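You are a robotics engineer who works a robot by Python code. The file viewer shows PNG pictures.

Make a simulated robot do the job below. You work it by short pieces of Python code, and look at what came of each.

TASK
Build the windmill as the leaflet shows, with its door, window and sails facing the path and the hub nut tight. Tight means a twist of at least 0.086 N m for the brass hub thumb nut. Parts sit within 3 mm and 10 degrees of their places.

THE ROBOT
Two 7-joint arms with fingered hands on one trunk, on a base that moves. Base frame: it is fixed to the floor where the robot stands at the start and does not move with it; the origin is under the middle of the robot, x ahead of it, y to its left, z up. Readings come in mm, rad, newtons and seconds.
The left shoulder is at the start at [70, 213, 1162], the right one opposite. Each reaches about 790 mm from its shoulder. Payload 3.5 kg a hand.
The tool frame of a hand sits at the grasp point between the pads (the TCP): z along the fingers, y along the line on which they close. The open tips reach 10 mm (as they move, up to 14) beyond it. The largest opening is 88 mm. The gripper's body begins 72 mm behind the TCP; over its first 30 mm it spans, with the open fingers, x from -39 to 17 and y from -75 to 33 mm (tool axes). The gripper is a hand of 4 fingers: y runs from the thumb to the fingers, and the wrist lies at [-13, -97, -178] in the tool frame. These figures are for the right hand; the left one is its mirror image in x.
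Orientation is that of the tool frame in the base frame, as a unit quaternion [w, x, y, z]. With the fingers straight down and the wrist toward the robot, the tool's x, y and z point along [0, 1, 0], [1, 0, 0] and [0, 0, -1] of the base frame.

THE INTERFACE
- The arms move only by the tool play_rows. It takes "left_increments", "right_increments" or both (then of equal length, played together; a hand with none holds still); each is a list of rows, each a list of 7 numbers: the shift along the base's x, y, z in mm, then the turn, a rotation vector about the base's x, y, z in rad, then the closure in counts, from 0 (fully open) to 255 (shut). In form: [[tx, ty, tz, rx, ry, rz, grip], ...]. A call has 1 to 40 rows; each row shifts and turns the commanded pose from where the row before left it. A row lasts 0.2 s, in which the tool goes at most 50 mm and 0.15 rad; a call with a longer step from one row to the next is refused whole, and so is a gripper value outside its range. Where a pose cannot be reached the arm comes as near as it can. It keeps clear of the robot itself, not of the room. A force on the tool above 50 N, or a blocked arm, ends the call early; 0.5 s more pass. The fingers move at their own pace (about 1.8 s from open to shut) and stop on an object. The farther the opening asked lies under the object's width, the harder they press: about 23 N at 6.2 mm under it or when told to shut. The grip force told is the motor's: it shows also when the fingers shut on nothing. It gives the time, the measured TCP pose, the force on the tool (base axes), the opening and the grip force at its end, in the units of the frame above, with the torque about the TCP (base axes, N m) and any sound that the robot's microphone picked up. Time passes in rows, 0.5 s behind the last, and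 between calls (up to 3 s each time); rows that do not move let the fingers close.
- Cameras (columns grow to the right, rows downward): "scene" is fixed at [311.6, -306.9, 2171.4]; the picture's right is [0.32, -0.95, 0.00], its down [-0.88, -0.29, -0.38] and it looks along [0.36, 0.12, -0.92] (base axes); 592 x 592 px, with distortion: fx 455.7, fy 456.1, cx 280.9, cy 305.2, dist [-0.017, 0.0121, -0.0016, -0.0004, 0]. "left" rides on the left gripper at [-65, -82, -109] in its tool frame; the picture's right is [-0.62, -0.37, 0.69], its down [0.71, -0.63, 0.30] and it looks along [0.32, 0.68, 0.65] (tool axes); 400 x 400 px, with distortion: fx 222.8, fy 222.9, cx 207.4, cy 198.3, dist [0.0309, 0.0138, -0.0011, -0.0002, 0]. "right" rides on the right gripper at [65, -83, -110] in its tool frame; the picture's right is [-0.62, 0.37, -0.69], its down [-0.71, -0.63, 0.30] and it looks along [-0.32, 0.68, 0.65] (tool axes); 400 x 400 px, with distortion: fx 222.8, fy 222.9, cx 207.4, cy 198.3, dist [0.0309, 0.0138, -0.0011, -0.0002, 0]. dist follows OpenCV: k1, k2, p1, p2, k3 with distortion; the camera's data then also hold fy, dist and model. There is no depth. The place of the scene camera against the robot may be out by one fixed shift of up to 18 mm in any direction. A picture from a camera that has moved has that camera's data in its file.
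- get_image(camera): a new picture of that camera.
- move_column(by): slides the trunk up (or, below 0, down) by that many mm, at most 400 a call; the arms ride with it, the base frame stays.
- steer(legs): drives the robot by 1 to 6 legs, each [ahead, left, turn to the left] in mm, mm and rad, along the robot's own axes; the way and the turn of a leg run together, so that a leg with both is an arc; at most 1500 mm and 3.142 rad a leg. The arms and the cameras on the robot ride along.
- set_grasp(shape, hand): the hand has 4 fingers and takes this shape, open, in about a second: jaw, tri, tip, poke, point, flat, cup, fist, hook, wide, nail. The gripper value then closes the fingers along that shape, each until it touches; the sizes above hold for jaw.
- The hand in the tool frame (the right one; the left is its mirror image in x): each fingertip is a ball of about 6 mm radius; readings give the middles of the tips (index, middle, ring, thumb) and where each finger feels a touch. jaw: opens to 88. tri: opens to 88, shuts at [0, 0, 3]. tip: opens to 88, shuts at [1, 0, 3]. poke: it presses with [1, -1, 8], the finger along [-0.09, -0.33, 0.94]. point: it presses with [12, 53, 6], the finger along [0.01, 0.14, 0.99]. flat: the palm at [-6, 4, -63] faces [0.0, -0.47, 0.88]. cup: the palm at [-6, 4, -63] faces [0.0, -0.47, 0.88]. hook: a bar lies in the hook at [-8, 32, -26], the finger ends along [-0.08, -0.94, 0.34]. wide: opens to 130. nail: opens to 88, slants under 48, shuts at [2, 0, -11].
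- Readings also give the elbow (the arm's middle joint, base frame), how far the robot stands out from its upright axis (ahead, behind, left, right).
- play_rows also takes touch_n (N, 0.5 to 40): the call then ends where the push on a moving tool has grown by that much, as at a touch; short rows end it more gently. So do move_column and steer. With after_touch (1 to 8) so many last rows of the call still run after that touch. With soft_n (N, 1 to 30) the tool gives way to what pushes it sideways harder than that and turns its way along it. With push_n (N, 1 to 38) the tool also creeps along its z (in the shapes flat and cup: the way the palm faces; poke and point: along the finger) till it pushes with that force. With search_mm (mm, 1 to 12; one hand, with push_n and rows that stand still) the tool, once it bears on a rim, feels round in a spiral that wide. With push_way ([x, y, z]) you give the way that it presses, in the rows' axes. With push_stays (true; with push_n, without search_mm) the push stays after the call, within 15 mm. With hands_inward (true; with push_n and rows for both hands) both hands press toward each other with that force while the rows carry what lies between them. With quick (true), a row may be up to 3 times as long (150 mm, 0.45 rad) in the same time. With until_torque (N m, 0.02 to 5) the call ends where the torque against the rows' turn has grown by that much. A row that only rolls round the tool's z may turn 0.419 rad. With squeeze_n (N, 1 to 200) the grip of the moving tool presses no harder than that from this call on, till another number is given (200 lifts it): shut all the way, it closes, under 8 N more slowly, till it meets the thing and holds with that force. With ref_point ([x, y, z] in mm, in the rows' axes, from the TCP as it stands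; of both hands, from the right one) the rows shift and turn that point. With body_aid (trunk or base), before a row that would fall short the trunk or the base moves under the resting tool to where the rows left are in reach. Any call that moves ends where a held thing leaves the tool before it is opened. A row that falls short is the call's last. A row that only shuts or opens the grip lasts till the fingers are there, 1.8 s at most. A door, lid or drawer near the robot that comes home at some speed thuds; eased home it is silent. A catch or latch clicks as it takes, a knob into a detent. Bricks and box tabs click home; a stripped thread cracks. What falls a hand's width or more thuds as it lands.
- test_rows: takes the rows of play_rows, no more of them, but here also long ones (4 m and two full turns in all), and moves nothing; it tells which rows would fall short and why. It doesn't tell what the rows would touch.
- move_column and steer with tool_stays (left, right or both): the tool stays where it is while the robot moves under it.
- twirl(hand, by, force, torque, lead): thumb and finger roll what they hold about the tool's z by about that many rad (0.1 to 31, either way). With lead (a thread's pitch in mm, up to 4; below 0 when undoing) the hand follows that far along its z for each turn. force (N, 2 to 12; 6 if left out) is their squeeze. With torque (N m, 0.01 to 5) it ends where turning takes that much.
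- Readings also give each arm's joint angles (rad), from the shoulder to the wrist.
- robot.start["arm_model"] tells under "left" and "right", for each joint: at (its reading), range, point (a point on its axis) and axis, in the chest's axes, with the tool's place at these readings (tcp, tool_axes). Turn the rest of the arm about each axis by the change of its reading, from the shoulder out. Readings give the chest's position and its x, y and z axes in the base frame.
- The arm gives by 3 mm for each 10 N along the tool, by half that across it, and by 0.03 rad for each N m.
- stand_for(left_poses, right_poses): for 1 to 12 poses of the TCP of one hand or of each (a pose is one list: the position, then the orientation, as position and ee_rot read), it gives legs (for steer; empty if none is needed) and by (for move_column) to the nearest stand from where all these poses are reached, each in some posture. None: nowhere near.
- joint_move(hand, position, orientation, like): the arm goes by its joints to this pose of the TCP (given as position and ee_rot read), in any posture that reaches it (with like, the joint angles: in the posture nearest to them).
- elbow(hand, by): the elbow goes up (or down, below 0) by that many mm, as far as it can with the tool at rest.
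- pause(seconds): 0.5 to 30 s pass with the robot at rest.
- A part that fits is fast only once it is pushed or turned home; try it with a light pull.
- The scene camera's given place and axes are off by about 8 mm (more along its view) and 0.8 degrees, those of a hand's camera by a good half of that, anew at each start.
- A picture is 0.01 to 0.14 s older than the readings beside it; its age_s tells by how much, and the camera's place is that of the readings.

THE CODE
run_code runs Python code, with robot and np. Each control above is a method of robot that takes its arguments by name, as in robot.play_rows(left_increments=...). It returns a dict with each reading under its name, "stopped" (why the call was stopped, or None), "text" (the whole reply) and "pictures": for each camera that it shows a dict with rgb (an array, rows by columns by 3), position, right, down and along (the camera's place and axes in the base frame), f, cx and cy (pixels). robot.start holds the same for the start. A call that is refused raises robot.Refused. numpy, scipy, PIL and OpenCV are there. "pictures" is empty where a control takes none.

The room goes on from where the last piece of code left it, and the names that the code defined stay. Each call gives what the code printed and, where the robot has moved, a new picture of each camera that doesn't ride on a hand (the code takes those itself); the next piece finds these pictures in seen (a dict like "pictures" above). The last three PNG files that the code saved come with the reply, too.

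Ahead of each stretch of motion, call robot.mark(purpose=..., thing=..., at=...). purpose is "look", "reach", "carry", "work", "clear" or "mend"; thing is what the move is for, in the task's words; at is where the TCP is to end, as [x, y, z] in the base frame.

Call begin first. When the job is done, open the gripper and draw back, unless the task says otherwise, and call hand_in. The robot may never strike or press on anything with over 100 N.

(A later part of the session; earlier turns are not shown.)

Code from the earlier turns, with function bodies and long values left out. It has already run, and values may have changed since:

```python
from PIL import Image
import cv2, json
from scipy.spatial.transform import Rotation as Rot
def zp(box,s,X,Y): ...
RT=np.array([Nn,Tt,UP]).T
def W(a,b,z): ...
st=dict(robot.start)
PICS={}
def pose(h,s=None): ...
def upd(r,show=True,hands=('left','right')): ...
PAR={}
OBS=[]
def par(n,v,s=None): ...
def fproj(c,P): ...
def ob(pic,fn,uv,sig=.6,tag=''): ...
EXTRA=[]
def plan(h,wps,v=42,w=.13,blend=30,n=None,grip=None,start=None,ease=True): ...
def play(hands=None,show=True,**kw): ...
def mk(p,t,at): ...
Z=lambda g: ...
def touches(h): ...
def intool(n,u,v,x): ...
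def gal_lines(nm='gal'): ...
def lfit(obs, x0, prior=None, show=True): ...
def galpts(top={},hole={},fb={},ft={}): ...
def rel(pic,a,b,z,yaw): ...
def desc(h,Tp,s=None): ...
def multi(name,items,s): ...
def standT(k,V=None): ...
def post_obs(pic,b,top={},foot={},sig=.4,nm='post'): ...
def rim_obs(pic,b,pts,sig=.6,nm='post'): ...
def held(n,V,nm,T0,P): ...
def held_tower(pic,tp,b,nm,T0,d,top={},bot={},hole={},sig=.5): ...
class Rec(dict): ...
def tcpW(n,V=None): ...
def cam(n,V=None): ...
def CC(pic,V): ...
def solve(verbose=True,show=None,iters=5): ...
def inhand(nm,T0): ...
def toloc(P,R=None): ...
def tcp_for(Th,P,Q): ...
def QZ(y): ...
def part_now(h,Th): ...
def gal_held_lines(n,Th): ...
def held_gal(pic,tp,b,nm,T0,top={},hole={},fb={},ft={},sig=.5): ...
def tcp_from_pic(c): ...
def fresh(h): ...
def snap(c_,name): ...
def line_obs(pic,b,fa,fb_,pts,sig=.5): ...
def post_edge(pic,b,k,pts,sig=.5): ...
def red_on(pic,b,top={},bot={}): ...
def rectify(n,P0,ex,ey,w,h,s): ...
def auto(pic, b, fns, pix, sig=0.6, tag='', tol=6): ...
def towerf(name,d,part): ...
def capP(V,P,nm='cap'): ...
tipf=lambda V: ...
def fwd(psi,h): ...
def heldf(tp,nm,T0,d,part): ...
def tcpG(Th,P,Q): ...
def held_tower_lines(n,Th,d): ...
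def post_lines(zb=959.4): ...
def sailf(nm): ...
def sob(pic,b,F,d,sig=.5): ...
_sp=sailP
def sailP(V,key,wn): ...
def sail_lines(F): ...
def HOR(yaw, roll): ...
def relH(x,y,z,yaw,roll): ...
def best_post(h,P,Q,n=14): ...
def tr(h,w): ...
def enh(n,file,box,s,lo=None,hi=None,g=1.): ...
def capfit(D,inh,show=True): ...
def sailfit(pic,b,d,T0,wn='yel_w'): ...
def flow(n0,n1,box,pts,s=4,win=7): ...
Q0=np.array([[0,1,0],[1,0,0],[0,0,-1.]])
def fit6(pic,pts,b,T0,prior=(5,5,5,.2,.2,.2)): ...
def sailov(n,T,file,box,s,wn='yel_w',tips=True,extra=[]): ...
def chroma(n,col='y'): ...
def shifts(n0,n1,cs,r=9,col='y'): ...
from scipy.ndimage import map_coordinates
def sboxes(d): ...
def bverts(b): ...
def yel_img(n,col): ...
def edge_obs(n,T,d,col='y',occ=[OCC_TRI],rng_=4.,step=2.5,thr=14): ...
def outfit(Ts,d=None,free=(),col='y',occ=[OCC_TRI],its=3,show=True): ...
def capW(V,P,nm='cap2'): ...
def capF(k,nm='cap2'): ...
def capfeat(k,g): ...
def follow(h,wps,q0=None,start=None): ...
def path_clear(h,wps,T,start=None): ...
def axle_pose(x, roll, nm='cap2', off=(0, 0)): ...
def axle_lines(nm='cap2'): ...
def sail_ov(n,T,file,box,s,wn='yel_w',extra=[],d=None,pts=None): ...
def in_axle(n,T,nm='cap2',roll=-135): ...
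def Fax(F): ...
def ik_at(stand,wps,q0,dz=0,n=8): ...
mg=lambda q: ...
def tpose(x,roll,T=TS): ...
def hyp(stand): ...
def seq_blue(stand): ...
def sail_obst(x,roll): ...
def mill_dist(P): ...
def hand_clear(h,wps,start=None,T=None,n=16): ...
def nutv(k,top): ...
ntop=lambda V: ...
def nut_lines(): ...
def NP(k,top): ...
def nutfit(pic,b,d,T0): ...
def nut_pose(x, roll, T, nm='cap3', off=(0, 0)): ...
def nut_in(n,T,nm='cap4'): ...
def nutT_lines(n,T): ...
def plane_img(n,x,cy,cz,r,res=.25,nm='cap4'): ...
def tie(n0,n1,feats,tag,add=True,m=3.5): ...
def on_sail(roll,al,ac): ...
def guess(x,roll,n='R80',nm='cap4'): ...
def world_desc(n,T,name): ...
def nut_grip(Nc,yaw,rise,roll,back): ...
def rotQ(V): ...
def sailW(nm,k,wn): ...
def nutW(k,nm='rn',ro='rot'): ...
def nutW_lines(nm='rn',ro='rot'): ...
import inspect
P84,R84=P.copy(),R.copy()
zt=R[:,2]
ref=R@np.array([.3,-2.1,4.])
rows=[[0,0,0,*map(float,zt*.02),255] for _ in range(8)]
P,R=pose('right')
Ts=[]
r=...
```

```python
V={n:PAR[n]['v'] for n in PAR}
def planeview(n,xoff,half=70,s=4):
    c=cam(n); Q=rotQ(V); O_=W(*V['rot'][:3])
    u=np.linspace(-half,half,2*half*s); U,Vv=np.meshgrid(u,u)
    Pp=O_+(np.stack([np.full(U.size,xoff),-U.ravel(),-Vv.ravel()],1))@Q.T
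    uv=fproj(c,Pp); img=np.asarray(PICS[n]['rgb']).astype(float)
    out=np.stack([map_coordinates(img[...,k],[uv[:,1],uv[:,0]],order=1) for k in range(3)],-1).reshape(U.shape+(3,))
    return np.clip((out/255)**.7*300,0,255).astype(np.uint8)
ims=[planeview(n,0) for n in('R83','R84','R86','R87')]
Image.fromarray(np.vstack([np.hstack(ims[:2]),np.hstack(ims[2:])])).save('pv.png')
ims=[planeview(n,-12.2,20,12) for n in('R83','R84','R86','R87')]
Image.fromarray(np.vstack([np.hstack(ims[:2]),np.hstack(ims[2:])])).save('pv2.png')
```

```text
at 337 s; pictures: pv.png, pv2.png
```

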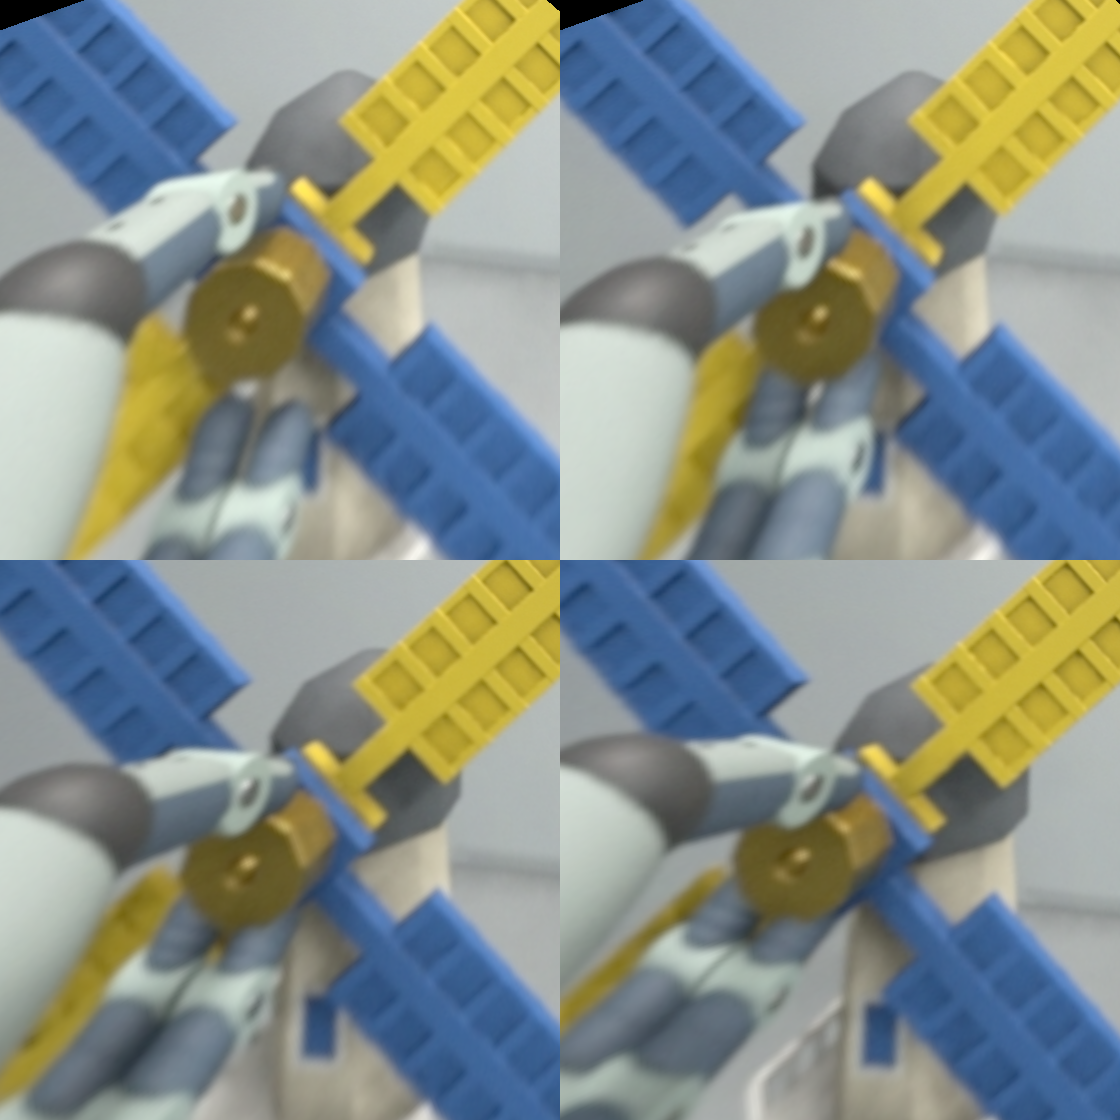

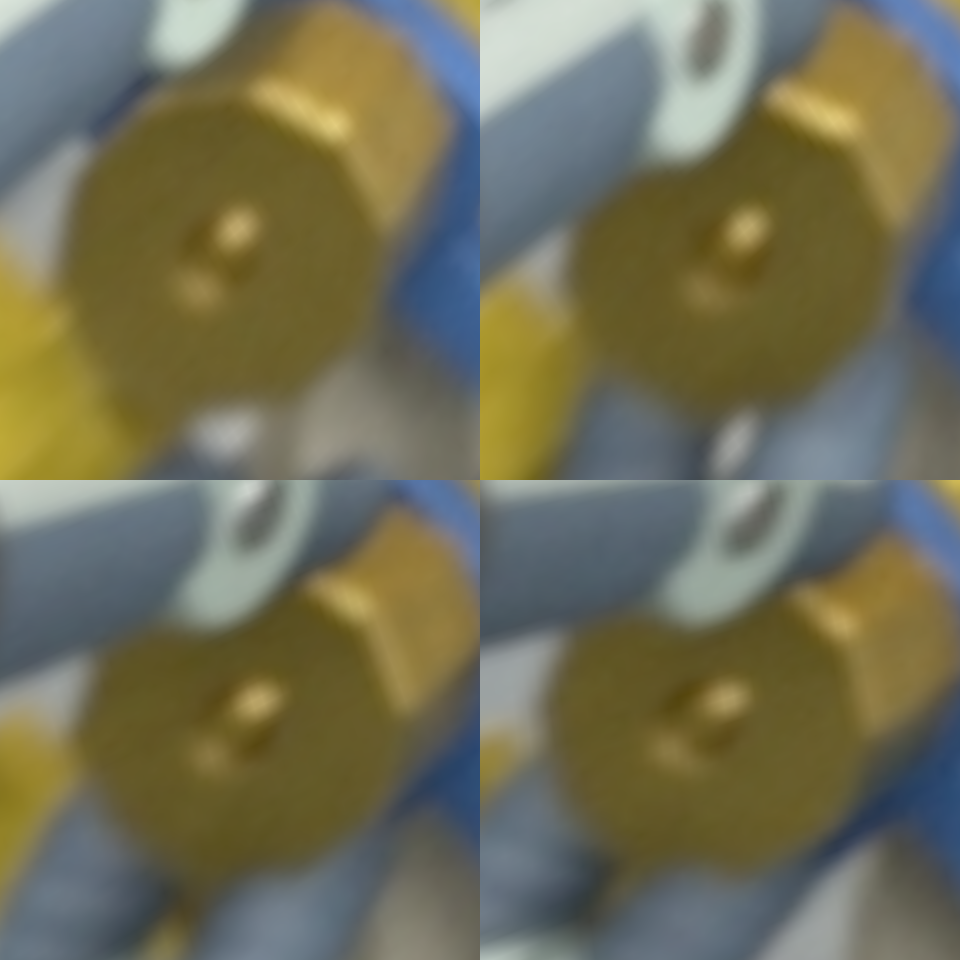

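```python
P,R=pose('right'); zt=R[:,2]
Pe=P-zt*95
wps=[(Pe,R)]
print(tr('right',wps))
rows=[Z(140)]+plan('right',wps,v=22,grip=135)
print(np.round(rows,1))
mk('clear','brass hub thumb nut',Pe)
r=play(right=rows)
snap('right','R88'); snap('scene','S88'); snap('left','L88')
enh('R88','R88z.png',(0,0,400,400),2.5,0,255,.8)
enh('L88','L88z.png',(0,0,400,400),2,0,255,.8)
enh('S88','S88z.png',(20,235,150,335),8,0,255,.9)
```

```text
ok
[[  0.    0.    0.    0.    0.    0.  140. ]
 [ -9.5  -3.8  -0.2   0.    0.   -0.  135. ]
 [-19.   -7.6  -0.4  -0.   -0.    0.  135. ]
 [-19.   -7.6  -0.4   0.    0.    0.  135. ]
 [-19.   -7.6  -0.4   0.   -0.    0.  135. ]
 [-15.2  -6.1  -0.3   0.    0.   -0.  135. ]
 [ -6.6  -2.7  -0.1  -0.    0.    0.  135. ]]
t 339.9 stopped: None | robot [-93.2, 448.4, 0.227] [ 10.1 457.9] chest z 1162.5
  right AB [ 589.1  228.8 1060.4] F [ 0.4  0.3 -0.2] T [0.0, -0.02, -0.01] w 41.3 gf 0.0 q [1.569, 1.223, 1.702, 2.096, 0.735, 0.323, 2.353]
  >> ["right joints allow a turn about the tool's z of: [1.222, -1.571]"]
at 340 s; pictures: scene, R88z.png, L88z.png, S88z.png
```

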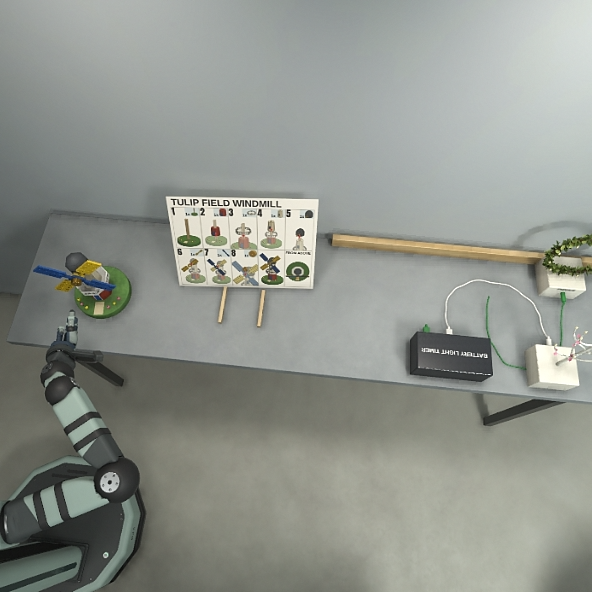

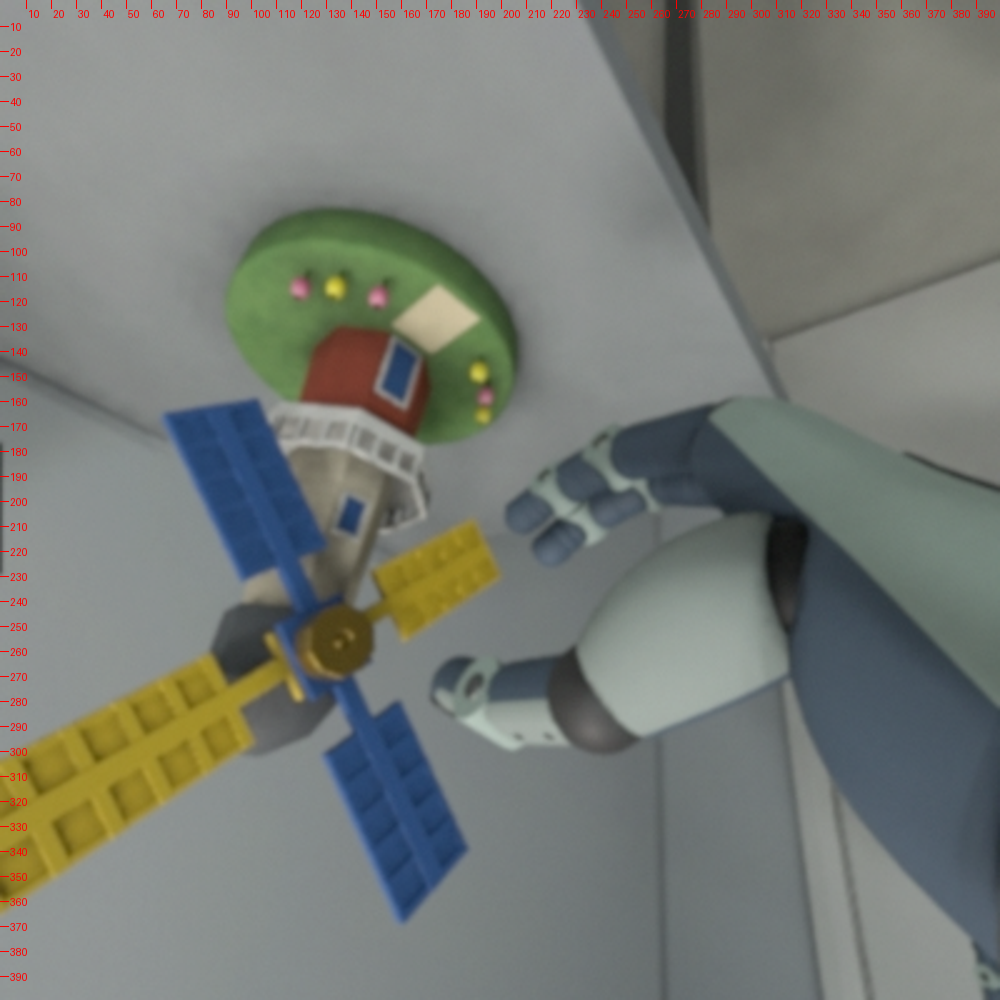

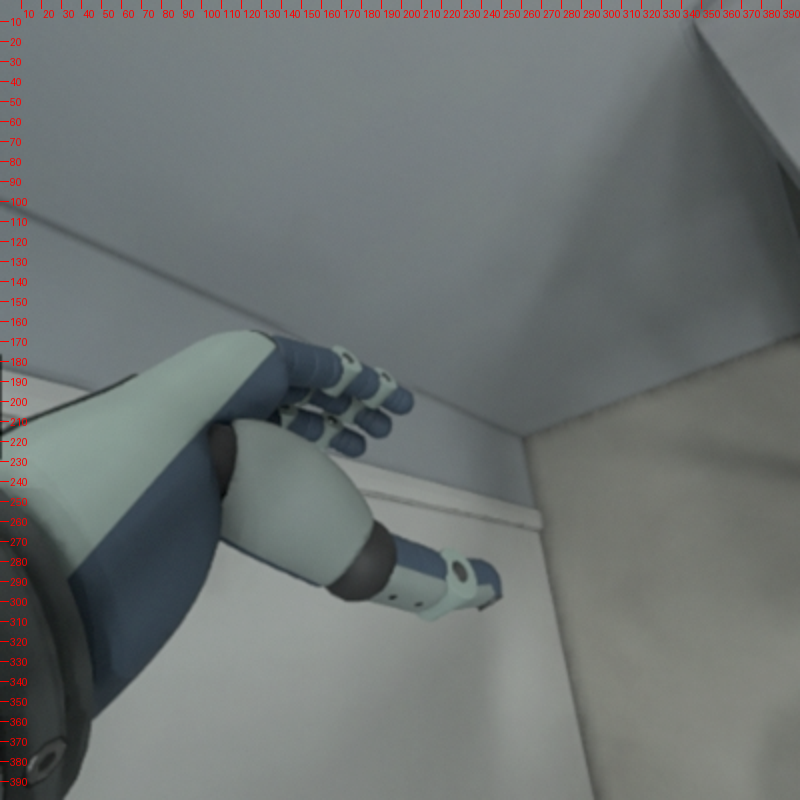

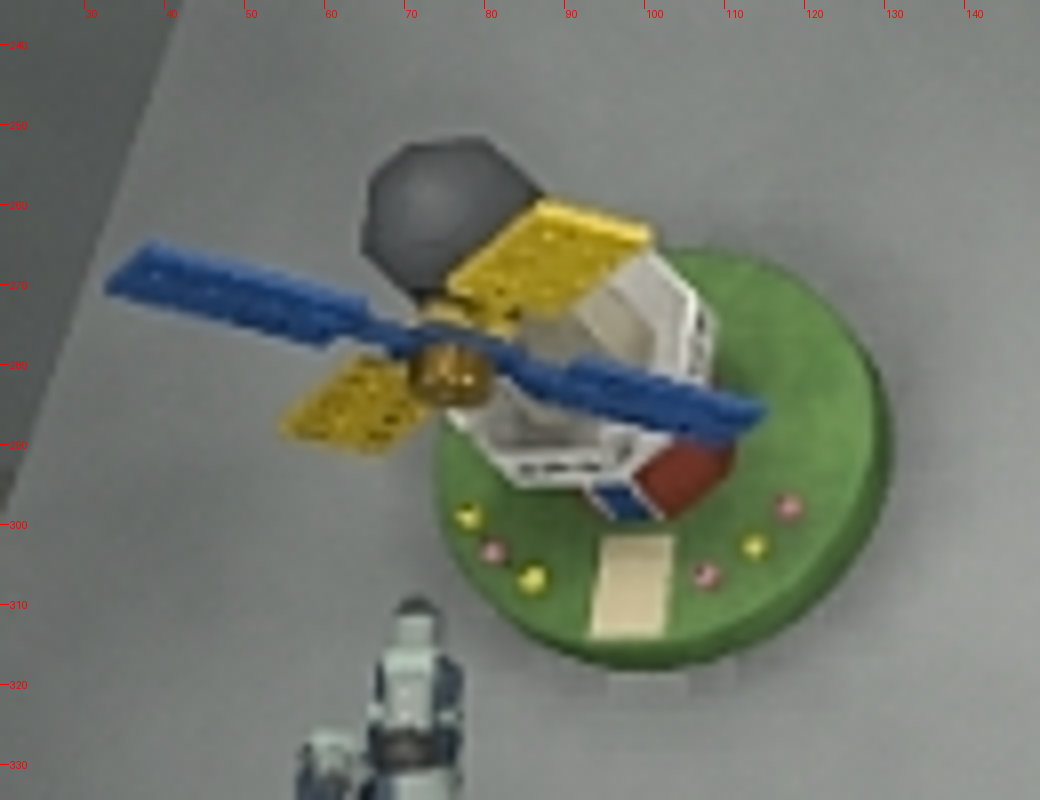

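```python
enh('R88','a.png',(80,75,220,215),7,0,220,.8)
enh('R88','b.png',(55,150,205,320),6,0,220,.7)
enh('R88','c.png',(0,240,200,380),5,0,220,.7)
```

```text
at 340 s; pictures: a.png, b.png, c.png
```

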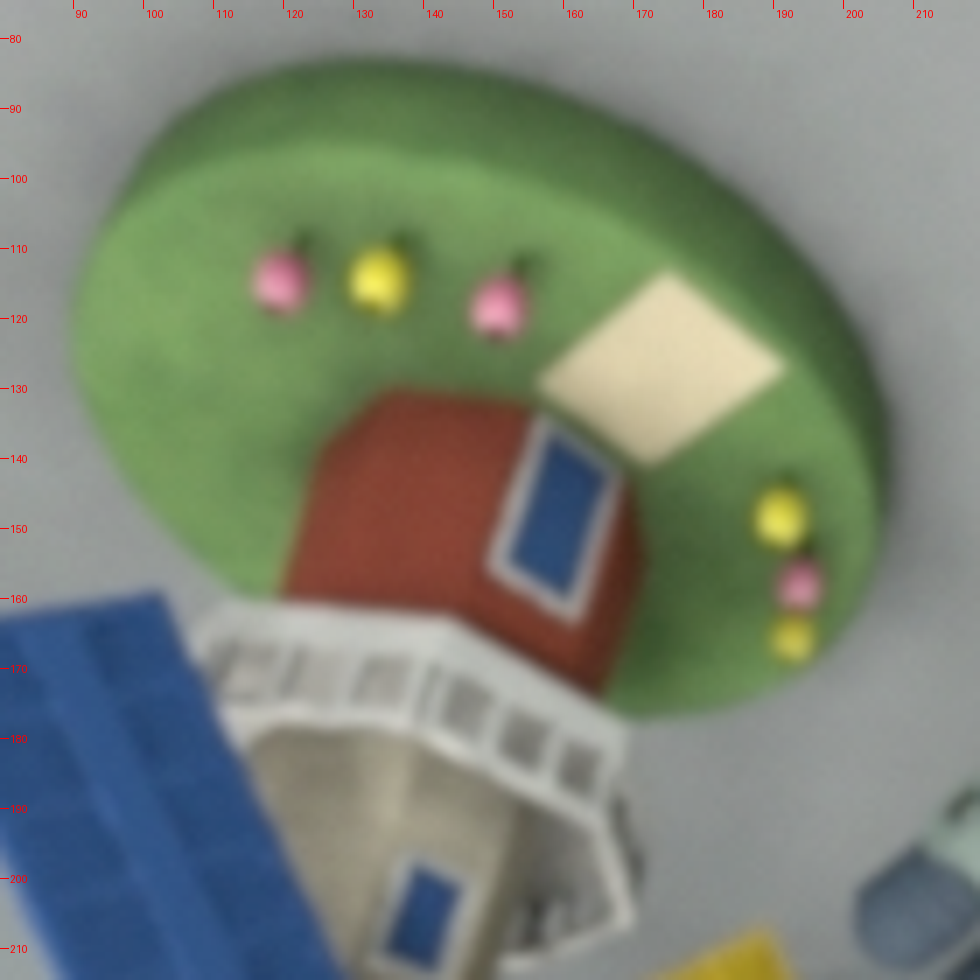

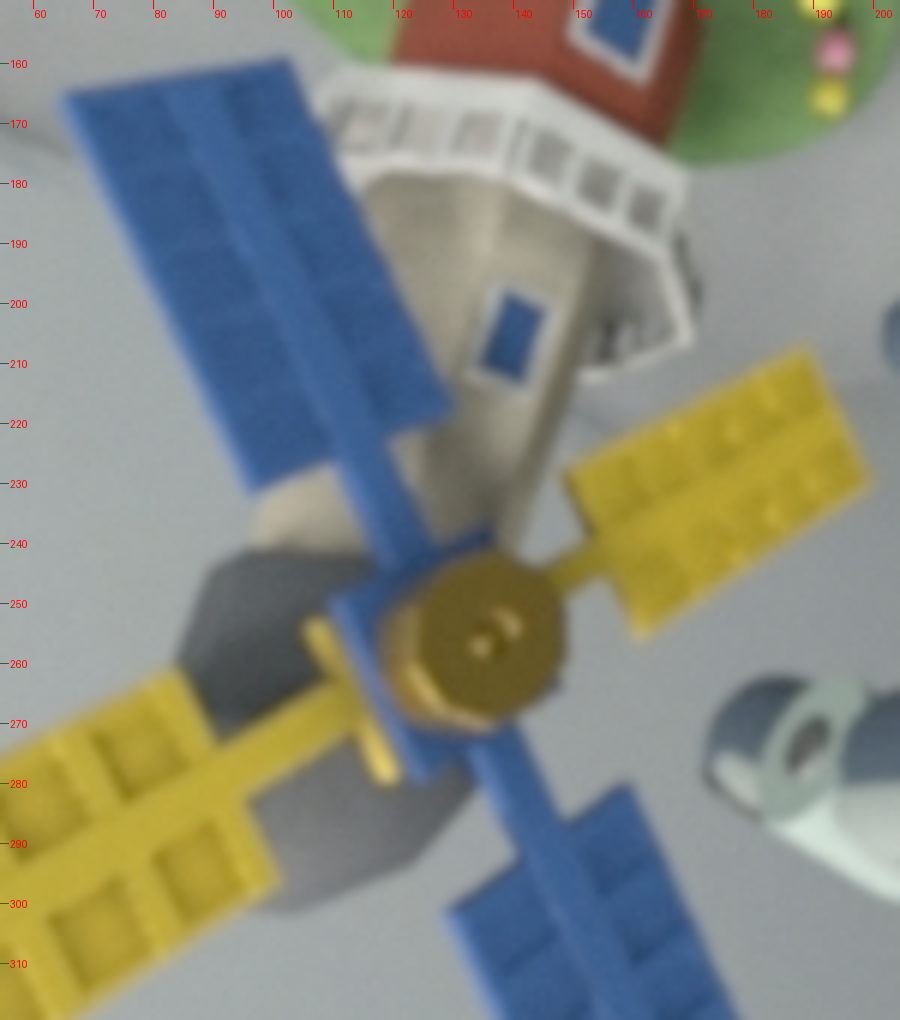

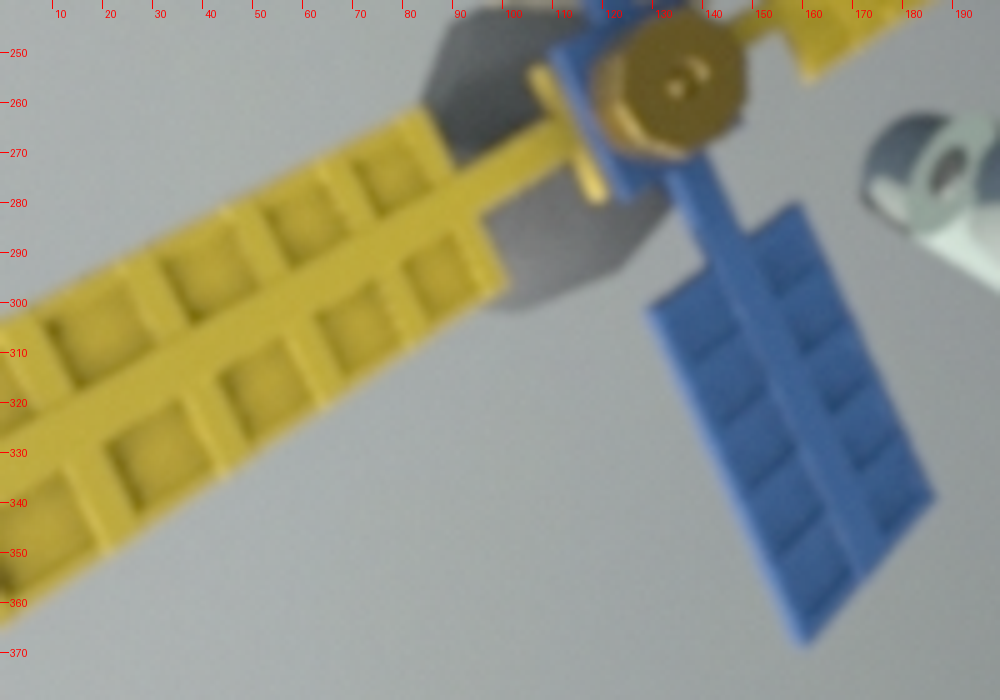

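```python
print({k:np.round(v['v'],1).tolist() for k,v in PAR.items() if not k.startswith('p_') and not k.startswith('t76')})
print(len(OBS),len(EXTRA))
import collections
print(collections.Counter((o_[0]) for o_ in OBS))
print(sorted({o_[4] for o_ in OBS}))
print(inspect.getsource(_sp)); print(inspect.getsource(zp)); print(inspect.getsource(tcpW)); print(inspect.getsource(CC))
print(list(PICS))
```

```text
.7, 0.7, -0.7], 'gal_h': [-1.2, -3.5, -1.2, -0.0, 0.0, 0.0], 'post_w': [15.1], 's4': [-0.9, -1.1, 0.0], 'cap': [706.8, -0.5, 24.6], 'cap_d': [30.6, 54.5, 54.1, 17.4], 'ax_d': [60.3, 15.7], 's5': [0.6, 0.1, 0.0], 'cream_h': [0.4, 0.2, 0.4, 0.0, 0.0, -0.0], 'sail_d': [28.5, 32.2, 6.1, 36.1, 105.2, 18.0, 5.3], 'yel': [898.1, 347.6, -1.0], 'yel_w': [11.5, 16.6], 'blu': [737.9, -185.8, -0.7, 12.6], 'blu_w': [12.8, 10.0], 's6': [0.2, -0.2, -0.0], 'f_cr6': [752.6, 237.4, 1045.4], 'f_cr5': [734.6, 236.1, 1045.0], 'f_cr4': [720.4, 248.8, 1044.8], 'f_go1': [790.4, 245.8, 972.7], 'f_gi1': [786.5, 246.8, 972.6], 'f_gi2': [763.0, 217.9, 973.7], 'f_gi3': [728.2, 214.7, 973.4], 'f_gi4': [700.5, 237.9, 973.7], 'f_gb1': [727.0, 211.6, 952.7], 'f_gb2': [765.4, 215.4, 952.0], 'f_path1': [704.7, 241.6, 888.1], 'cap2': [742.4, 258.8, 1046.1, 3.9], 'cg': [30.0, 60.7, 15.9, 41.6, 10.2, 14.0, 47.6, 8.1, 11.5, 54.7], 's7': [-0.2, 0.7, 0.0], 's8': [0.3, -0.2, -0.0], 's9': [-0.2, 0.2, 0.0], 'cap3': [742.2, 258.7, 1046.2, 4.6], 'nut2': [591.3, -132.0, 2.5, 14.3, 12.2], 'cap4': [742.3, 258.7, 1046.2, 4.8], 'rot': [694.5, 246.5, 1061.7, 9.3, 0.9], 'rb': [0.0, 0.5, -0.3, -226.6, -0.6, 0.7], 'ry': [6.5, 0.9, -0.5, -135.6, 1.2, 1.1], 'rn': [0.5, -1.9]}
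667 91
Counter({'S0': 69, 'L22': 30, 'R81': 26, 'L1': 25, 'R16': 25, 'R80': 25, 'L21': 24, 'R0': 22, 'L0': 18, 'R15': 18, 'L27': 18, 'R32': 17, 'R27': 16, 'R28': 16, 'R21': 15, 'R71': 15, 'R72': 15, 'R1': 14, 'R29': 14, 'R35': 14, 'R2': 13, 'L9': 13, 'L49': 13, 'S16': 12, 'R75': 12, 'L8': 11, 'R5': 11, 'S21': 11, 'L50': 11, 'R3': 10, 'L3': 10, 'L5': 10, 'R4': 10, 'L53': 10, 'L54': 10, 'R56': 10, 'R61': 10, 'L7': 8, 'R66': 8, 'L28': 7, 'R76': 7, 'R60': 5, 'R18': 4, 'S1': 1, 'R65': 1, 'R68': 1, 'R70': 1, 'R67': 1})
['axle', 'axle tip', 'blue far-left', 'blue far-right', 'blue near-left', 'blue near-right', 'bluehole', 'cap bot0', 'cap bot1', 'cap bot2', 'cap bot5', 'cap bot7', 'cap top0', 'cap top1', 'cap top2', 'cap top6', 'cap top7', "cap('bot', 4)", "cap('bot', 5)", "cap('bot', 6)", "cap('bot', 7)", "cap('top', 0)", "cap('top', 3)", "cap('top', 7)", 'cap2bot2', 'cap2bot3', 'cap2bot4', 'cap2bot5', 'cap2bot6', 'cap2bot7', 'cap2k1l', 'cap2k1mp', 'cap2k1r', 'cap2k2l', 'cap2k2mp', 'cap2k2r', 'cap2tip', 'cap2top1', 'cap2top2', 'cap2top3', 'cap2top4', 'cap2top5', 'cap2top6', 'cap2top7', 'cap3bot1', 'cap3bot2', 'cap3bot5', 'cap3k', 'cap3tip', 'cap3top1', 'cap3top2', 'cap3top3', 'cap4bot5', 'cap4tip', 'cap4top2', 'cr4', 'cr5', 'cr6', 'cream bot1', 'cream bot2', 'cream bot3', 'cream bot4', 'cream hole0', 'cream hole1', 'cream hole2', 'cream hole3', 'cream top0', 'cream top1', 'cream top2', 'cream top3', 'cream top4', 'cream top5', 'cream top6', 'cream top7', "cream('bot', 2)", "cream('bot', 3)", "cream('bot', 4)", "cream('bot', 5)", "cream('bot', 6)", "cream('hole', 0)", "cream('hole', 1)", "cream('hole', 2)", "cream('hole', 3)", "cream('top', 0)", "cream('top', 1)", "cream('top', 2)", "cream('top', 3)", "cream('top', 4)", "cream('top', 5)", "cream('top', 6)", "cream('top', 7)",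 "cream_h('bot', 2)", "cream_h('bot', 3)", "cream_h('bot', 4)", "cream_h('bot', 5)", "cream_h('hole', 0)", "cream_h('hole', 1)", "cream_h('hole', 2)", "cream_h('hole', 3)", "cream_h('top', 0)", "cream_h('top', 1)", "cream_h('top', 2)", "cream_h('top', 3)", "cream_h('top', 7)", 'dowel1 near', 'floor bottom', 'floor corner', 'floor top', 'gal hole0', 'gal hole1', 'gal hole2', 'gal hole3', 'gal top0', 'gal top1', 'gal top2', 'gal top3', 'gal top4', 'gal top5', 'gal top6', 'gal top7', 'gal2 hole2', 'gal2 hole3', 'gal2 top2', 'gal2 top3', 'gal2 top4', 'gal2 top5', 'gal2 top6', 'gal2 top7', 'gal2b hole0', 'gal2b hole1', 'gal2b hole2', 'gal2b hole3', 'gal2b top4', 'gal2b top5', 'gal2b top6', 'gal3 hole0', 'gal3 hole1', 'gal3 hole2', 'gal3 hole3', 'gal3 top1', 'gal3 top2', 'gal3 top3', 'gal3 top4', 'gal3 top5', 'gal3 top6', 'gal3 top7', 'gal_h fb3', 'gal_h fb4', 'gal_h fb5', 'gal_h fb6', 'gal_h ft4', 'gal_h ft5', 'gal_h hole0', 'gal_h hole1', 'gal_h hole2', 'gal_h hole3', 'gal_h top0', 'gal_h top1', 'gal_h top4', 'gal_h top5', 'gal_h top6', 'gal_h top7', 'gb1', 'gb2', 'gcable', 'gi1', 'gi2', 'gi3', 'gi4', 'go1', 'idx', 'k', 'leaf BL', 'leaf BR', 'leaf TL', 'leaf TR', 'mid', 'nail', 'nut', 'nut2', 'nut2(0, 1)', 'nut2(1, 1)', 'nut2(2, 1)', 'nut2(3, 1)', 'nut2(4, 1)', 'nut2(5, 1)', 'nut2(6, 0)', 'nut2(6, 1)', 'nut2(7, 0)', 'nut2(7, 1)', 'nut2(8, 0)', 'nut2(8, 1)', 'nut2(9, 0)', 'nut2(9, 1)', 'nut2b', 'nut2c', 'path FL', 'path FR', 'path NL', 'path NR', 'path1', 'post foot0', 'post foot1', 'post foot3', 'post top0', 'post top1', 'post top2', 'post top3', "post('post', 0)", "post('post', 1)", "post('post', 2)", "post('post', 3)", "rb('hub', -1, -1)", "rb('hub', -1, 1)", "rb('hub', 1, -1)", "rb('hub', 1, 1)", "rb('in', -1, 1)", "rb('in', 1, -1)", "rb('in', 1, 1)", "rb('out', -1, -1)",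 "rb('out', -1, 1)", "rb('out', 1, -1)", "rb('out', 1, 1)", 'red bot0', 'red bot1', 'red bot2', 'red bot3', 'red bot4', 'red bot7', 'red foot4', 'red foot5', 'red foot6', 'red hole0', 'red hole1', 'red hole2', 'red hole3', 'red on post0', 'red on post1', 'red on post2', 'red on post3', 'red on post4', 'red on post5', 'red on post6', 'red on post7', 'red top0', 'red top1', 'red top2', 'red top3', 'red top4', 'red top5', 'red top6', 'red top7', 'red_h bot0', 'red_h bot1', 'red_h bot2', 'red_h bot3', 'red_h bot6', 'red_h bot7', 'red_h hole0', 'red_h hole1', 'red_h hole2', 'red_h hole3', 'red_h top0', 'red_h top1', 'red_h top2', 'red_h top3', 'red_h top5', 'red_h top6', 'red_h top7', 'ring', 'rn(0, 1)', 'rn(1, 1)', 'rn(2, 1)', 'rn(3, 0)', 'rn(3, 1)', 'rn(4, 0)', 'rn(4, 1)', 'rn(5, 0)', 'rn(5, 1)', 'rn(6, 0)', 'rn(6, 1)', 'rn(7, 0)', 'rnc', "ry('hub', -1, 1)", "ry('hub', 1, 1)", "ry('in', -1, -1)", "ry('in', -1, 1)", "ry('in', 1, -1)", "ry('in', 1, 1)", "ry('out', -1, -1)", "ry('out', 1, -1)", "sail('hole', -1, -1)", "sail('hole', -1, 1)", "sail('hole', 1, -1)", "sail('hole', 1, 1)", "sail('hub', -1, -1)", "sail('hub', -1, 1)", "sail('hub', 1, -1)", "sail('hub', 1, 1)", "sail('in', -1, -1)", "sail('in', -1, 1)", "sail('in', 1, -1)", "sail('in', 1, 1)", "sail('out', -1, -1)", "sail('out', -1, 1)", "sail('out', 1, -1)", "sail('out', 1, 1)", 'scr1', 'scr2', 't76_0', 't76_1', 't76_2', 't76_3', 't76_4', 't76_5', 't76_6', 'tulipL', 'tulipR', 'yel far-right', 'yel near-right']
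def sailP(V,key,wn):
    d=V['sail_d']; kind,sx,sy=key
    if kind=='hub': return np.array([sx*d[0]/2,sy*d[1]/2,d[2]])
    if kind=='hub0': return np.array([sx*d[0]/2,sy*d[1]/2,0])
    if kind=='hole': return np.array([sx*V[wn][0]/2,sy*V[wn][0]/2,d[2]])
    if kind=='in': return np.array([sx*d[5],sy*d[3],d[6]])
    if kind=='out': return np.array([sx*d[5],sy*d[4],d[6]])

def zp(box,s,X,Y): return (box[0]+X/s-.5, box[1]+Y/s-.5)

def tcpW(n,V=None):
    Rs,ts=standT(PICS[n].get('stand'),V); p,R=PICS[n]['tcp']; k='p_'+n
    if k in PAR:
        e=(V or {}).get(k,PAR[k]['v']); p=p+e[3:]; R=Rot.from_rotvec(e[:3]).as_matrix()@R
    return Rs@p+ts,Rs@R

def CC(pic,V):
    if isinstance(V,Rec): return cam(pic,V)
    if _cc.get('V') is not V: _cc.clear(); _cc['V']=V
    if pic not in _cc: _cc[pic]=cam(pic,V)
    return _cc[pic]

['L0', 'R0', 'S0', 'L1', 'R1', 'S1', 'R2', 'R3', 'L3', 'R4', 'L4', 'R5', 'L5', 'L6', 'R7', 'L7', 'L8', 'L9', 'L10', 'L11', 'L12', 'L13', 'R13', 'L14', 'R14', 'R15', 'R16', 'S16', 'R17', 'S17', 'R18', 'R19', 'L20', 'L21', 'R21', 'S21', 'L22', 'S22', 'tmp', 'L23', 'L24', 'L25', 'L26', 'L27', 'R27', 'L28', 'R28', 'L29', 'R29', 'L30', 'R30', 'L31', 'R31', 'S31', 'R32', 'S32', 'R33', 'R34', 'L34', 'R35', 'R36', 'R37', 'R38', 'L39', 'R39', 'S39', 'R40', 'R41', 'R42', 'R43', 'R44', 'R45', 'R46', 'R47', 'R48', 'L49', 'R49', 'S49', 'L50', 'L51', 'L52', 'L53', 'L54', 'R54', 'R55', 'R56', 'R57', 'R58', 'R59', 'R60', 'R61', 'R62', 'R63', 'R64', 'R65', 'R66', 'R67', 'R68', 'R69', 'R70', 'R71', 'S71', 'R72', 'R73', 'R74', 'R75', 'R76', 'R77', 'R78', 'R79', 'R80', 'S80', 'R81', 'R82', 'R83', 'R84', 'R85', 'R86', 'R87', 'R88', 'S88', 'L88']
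at 340 s; pictures: none, as the robot has not moved
```

```python
V={n:PAR[n]['v'] for n in PAR}
print({k:np.round(V[k],1).tolist() for k in V if k.startswith(('path','tulip','post','zt','red','cream','gal','c_'))})
bA=((80,75,220,215),7); bB=((55,150,205,320),6); bC=((0,240,200,380),5); bSS=((20,235,150,335),8)
c=cam('R88')
for k in ('path FL','path FR','path NL','path NR','tulipL','tulipR'):
    if k in V:
        uv=fproj(c,RT@V[k]); print(k,((uv-bA[0][:2]+.5)*7).round(), ((fproj(cam('S88'),RT@V[k])-bSS[0][:2]+.5)*8).round())
for nm,wn in(('rb','blu_w'),('ry','yel_w')):
    for kind in('hub','in','out'):
        for sx in(1,-1):
            for sy in(1,-1):
                P=sailW(nm,(kind,sx,sy),wn)(V); uv=fproj(c,P)
                print(nm,kind,sx,sy,((uv-bB[0][:2]+.5)*6).round(),((uv-bC[0][:2]+.5)*5).round(),((fproj(cam('S88'),P)-bSS[0][:2]+.5)*8).round())
```

```text
{'c_left': [0.0, -0.0, 0.0, 4.3, -2.1, -11.9], 'c_right': [0.0, -0.0, -0.0, -2.5, 1.4, -2.1], 'c_scene': [-0.0, -0.0, -0.0, -1.5, 9.0, -3.6], 'zt': [860.2], 'red': [785.4, -986.5, 2.5], 'red_d': [64.6, 59.2, 65.7, 17.4], 'cream': [608.6, -559.7, 8.7], 'cream_d': [84.6, 45.3, 53.8, 17.3], 'gal': [799.1, -565.8, -8.3], 'gal_d': [21.4, 89.7, 7.5, 17.4], 'path FL': [702.9, 269.4, 888.2], 'path FR': [705.1, 241.7, 888.2], 'path NL': [660.5, 266.0, 888.2], 'path NR': [662.5, 238.5, 888.2], 'tulipR': [712.5, 194.5, 903.0], 'tulipL': [702.5, 315.8, 903.0], 'gal2': [800.0, -566.3, -1.0], 'gal_o': [92.5], 'gal3': [771.6, -560.9, -6.4], 'gal2b': [797.4, -563.6, -0.1], 'post': [742.1, 258.4, 4.4], 'post_d': [1067.8, 15.3, 887.7, 84.1], 'path_d': [38.2, 80.9, 13.8], 'red_h': [0.1, 1.2, -0.2, 0.0, -0.0, -0.0], 'red_p': [0.7, 0.7, -0.7], 'gal_h': [-1.2, -3.5, -1.2, -0.0, 0.0, 0.0], 'post_w': [15.1], 'cream_h': [0.4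, 0.2, 0.4, 0.0, 0.0, -0.0]}
path FL [655. 486.] [594. 529.]
path FR [549. 403.] [666. 531.]
path NL [799. 396.] [574. 633.]
path NR [692. 302.] [646. 635.]
tulipL [790. 661.] [461. 504.]
tulipR [300. 305.] [777. 510.]
rb hub 1 1 [488. 522.] [682. -15.] [483. 385.]
rb hub 1 -1 [568. 688.] [749. 123.] [389. 362.]
rb hub -1 1 [336. 600.] [555.  50.] [520. 358.]
rb hub -1 -1 [425. 783.] [629. 202.] [425. 334.]
rb in 1 1 [454. 412.] [ 653. -107.] [536. 401.]
rb in 1 -1 [632. 779.] [801. 199.] [324. 348.]
rb in -1 1 [255. 497.] [487. -36.] [583. 367.]
rb in -1 -1 [456. 912.] [655. 310.] [369. 312.]
rb out 1 1 [279.  57.] [ 508. -403.] [723. 448.]
rb out 1 -1 [ 799. 1132.] [941. 493.] [105. 293.]
rb out -1 1 [53. 94.] [ 319. -371.] [772. 416.]
rb out -1 -1 [ 645. 1316.] [812. 646.] [148. 255.]
ry hub 1 1 [316. 623.] [538.  69.] [518. 337.]
ry hub 1 -1 [486. 531.] [680.  -7.] [478. 371.]
ry hub -1 1 [395. 781.] [604. 201.] [433. 314.]
ry hub -1 -1 [556. 674.] [739. 112.] [394. 349.]
ry in 1 1 [175. 670.] [421. 108.] [555. 316.]
ry in 1 -1 [564. 467.] [745. -61.] [464. 392.]
ry in -1 1 [283. 884.] [511. 287.] [447. 287.]
ry in -1 -1 [648. 636.] [815.  80.] [359. 365.]
ry out 1 1 [-509. 1025.] [-150.  404.] [649. 239.]
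ry out 1 -1 [807. 340.] [ 947. -166.] [383. 459.]
ry out -1 1 [-355. 1322.] [-21. 651.] [539. 207.]
ry out -1 -1 [875. 482.] [1004.  -48.] [280. 434.]
at 340 s; pictures: none, as the robot has not moved
```

```python
def moved(V,P):  # base-fixed point, base shifted since
    s=V['bmv']; c0=W(V['post'][0],V['post'][1],0); return c0+QZ(s[2])@RT.T@(P-c0)+RT@np.array([s[0],s[1],0])
par('bmv',[0,-3,2.5],[20,20,10])
par('rotF',PAR['rot']['v'].copy(),[20,20,20,10,10]); par('rollF',[0],[10])
def sailF(nm,k,wn):
    def f(V):
        s=V[nm]; P=sailP(V,k,wn)-[0,0,6]; return W(*V['rotF'][:3])+rotQ({'rot':V['rotF']})@(s[:3]+Rot.from_rotvec(np.radians([0,s[4],s[5]])).as_matrix()@HOR(0,s[3]+V['rollF'][0])@Q0@P)
    return f
print(np.round(QZ(0)-RT,3))
for k,p in (('path FL',(648,467)),('path FR',(537,383)),('path NL',(787,367)),('path NR',(668,270)),('tulipL',(793,640)),('tulipR',(281,283))):
    ob('R88',lambda V,k=k:moved(V,RT@V[k]),zp(*bA,*p),.6,'fin '+k)
for k,p in (('path FL',(601,535)),('path FR',(674,536)),('path NL',(590,636)),('path NR',(665,638)),('tulipL',(469,516)),('tulipR',(790,508))):
    ob('S88',lambda V,k=k:moved(V,RT@V[k]),zp(*bSS,*p),.5,'fin '+k)
for nm,wn,k,b,p in [('rb','blu_w',('hub',1,1),bB,(490,523)),('rb','blu_w',('hub',1,-1),bB,(565,687)),('rb','blu_w',('hub',-1,1),bB,(338,600)),('rb','blu_w',('hub',-1,-1),bB,(425,783)),
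   ('rb','blu_w',('in',1,1),bB,(457,412)),('rb','blu_w',('in',1,-1),bB,(630,781)),('rb','blu_w',('in',-1,1),bB,(256,494)),('rb','blu_w',('in',-1,-1),bB,(451,912)),
   ('rb','blu_w',('out',1,1),bB,(289,57)),('rb','blu_w',('out',-1,1),bB,(66,94)),('rb','blu_w',('out',1,-1),bC,(938,495)),('rb','blu_w',('out',-1,-1),bC,(807,649)),
   ('ry','yel_w',('in',1,1),bB,(178,668)),('ry','yel_w',('in',-1,1),bB,(282,882)),('ry','yel_w',('in',1,-1),bB,(567,468)),('ry','yel_w',('in',-1,-1),bB,(642,640)),('ry','yel_w',('out',1,-1),bB,(808,344)),('ry','yel_w',('out',-1,-1),bB,(873,485))]:
    ob('R88',sailF(nm,k,wn),zp(*b,*p),.6,'fin '+nm+str(k))
for nm,wn,k,p in [('rb','blu_w',('out',1,1),(722,447)),('rb','blu_w',('out',1,-1),(105,288)),('rb','blu_w',('out',-1,1),(768,412)),('rb','blu_w',('out',-1,-1),(150,248)),('ry','yel_w',('out',1,1),(652,238)),('ry','yel_w',('out',-1,1),(541,206)),('ry','yel_w',('out',1,-1),(382,457)),('ry','yel_w',('out',-1,-1),(280,434))]:
    ob('S88',sailF(nm,k,wn),zp(*bSS,*p),.6,'fin '+nm+str(k))
solve(show=['bmv','rotF','rollF','rb','ry','rn','post','p_R88'])
V={n:PAR[n]['v'] for n in PAR}
pa=np.array([V['post'][0]+V['bmv'][0],V['post'][1]+V['bmv'][1]]); yb=V['post'][2]+V['bmv'][2]
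u=np.array([np.cos(np.radians(yb)),np.sin(np.radians(yb))]); l=np.array([-u[1],u[0]])
d=V['rotF'][:2]-pa; print('post',pa.round(1),'yaw',yb.round(1),'hub: along',(d@u).round(1),'left',(d@l).round(1),'z',V['rotF'][2].round(1),'nominal z',(V['cap4'][2]+V['cg'][2]).round(1))
```

```text
[[0. 0. 0.]
 [0. 0. 0.]
 [0. 0. 0.]]
bmv [-1.8 -2.8  2.7] sd [0.7 0.9 0.8]
rotF [ 695.6  247.  1061.7    9.1    0.7] sd [1.1 0.8 0.7 0.6 0.6]
rollF [-0.5] sd [0.2]
rb [   0.     0.5   -0.3 -226.7   -0.6    0.9] sd [0.  0.3 0.3 0.2 0.6 0.6]
ry [   6.3    0.8   -0.5 -135.5    1.3    0.9] sd [0.6 0.4 0.3 0.2 0.7 0.7]
rn [ 0.6 -1.9] sd [0.8 0.5]
post [742.1 258.4   4.5] sd [0.6 0.6 0.3]
p_R88 [ 0.01 -0.01  0.01] [0.1 0.  0.1] sd [0.11 0.11 0.11] [0.6 0.6 0.6]
rms 0.63 worst [('L9', 'gal3 top1', [-0.2, 1.6]), ('R80', 'rn(1, 1)', [0.4, 1.4]), ('R15', 'post top0', [-0.7, -0.9]), ('R81', "ry('in', -1, -1)", [2.3, 0.0]), ('L9', 'gal3 top4', [-1.2, -0.7])]
post [740.3 255.7] yaw 7.2 hub: along -45.4 left -3.0 z 1061.7 nominal z 1062.1
at 340 s; pictures: none, as the robot has not moved
```

```python
box=(25,240,140,325); s=8
ims=[]
for n in('S71','S80','S88'):
    a=np.asarray(PICS[n]['rgb']).astype(np.uint8)[box[1]:box[3],box[0]:box[2]]
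    ims.append(cv2.resize(a,None,fx=s,fy=s,interpolation=cv2.INTER_CUBIC))
Image.fromarray(np.vstack([ims[0],ims[2]])).save('cmp.png')
Image.fromarray(np.vstack([ims[1]])).save('cmp2.png')
```

```text
at 340 s; pictures: cmp.png, cmp2.png
```

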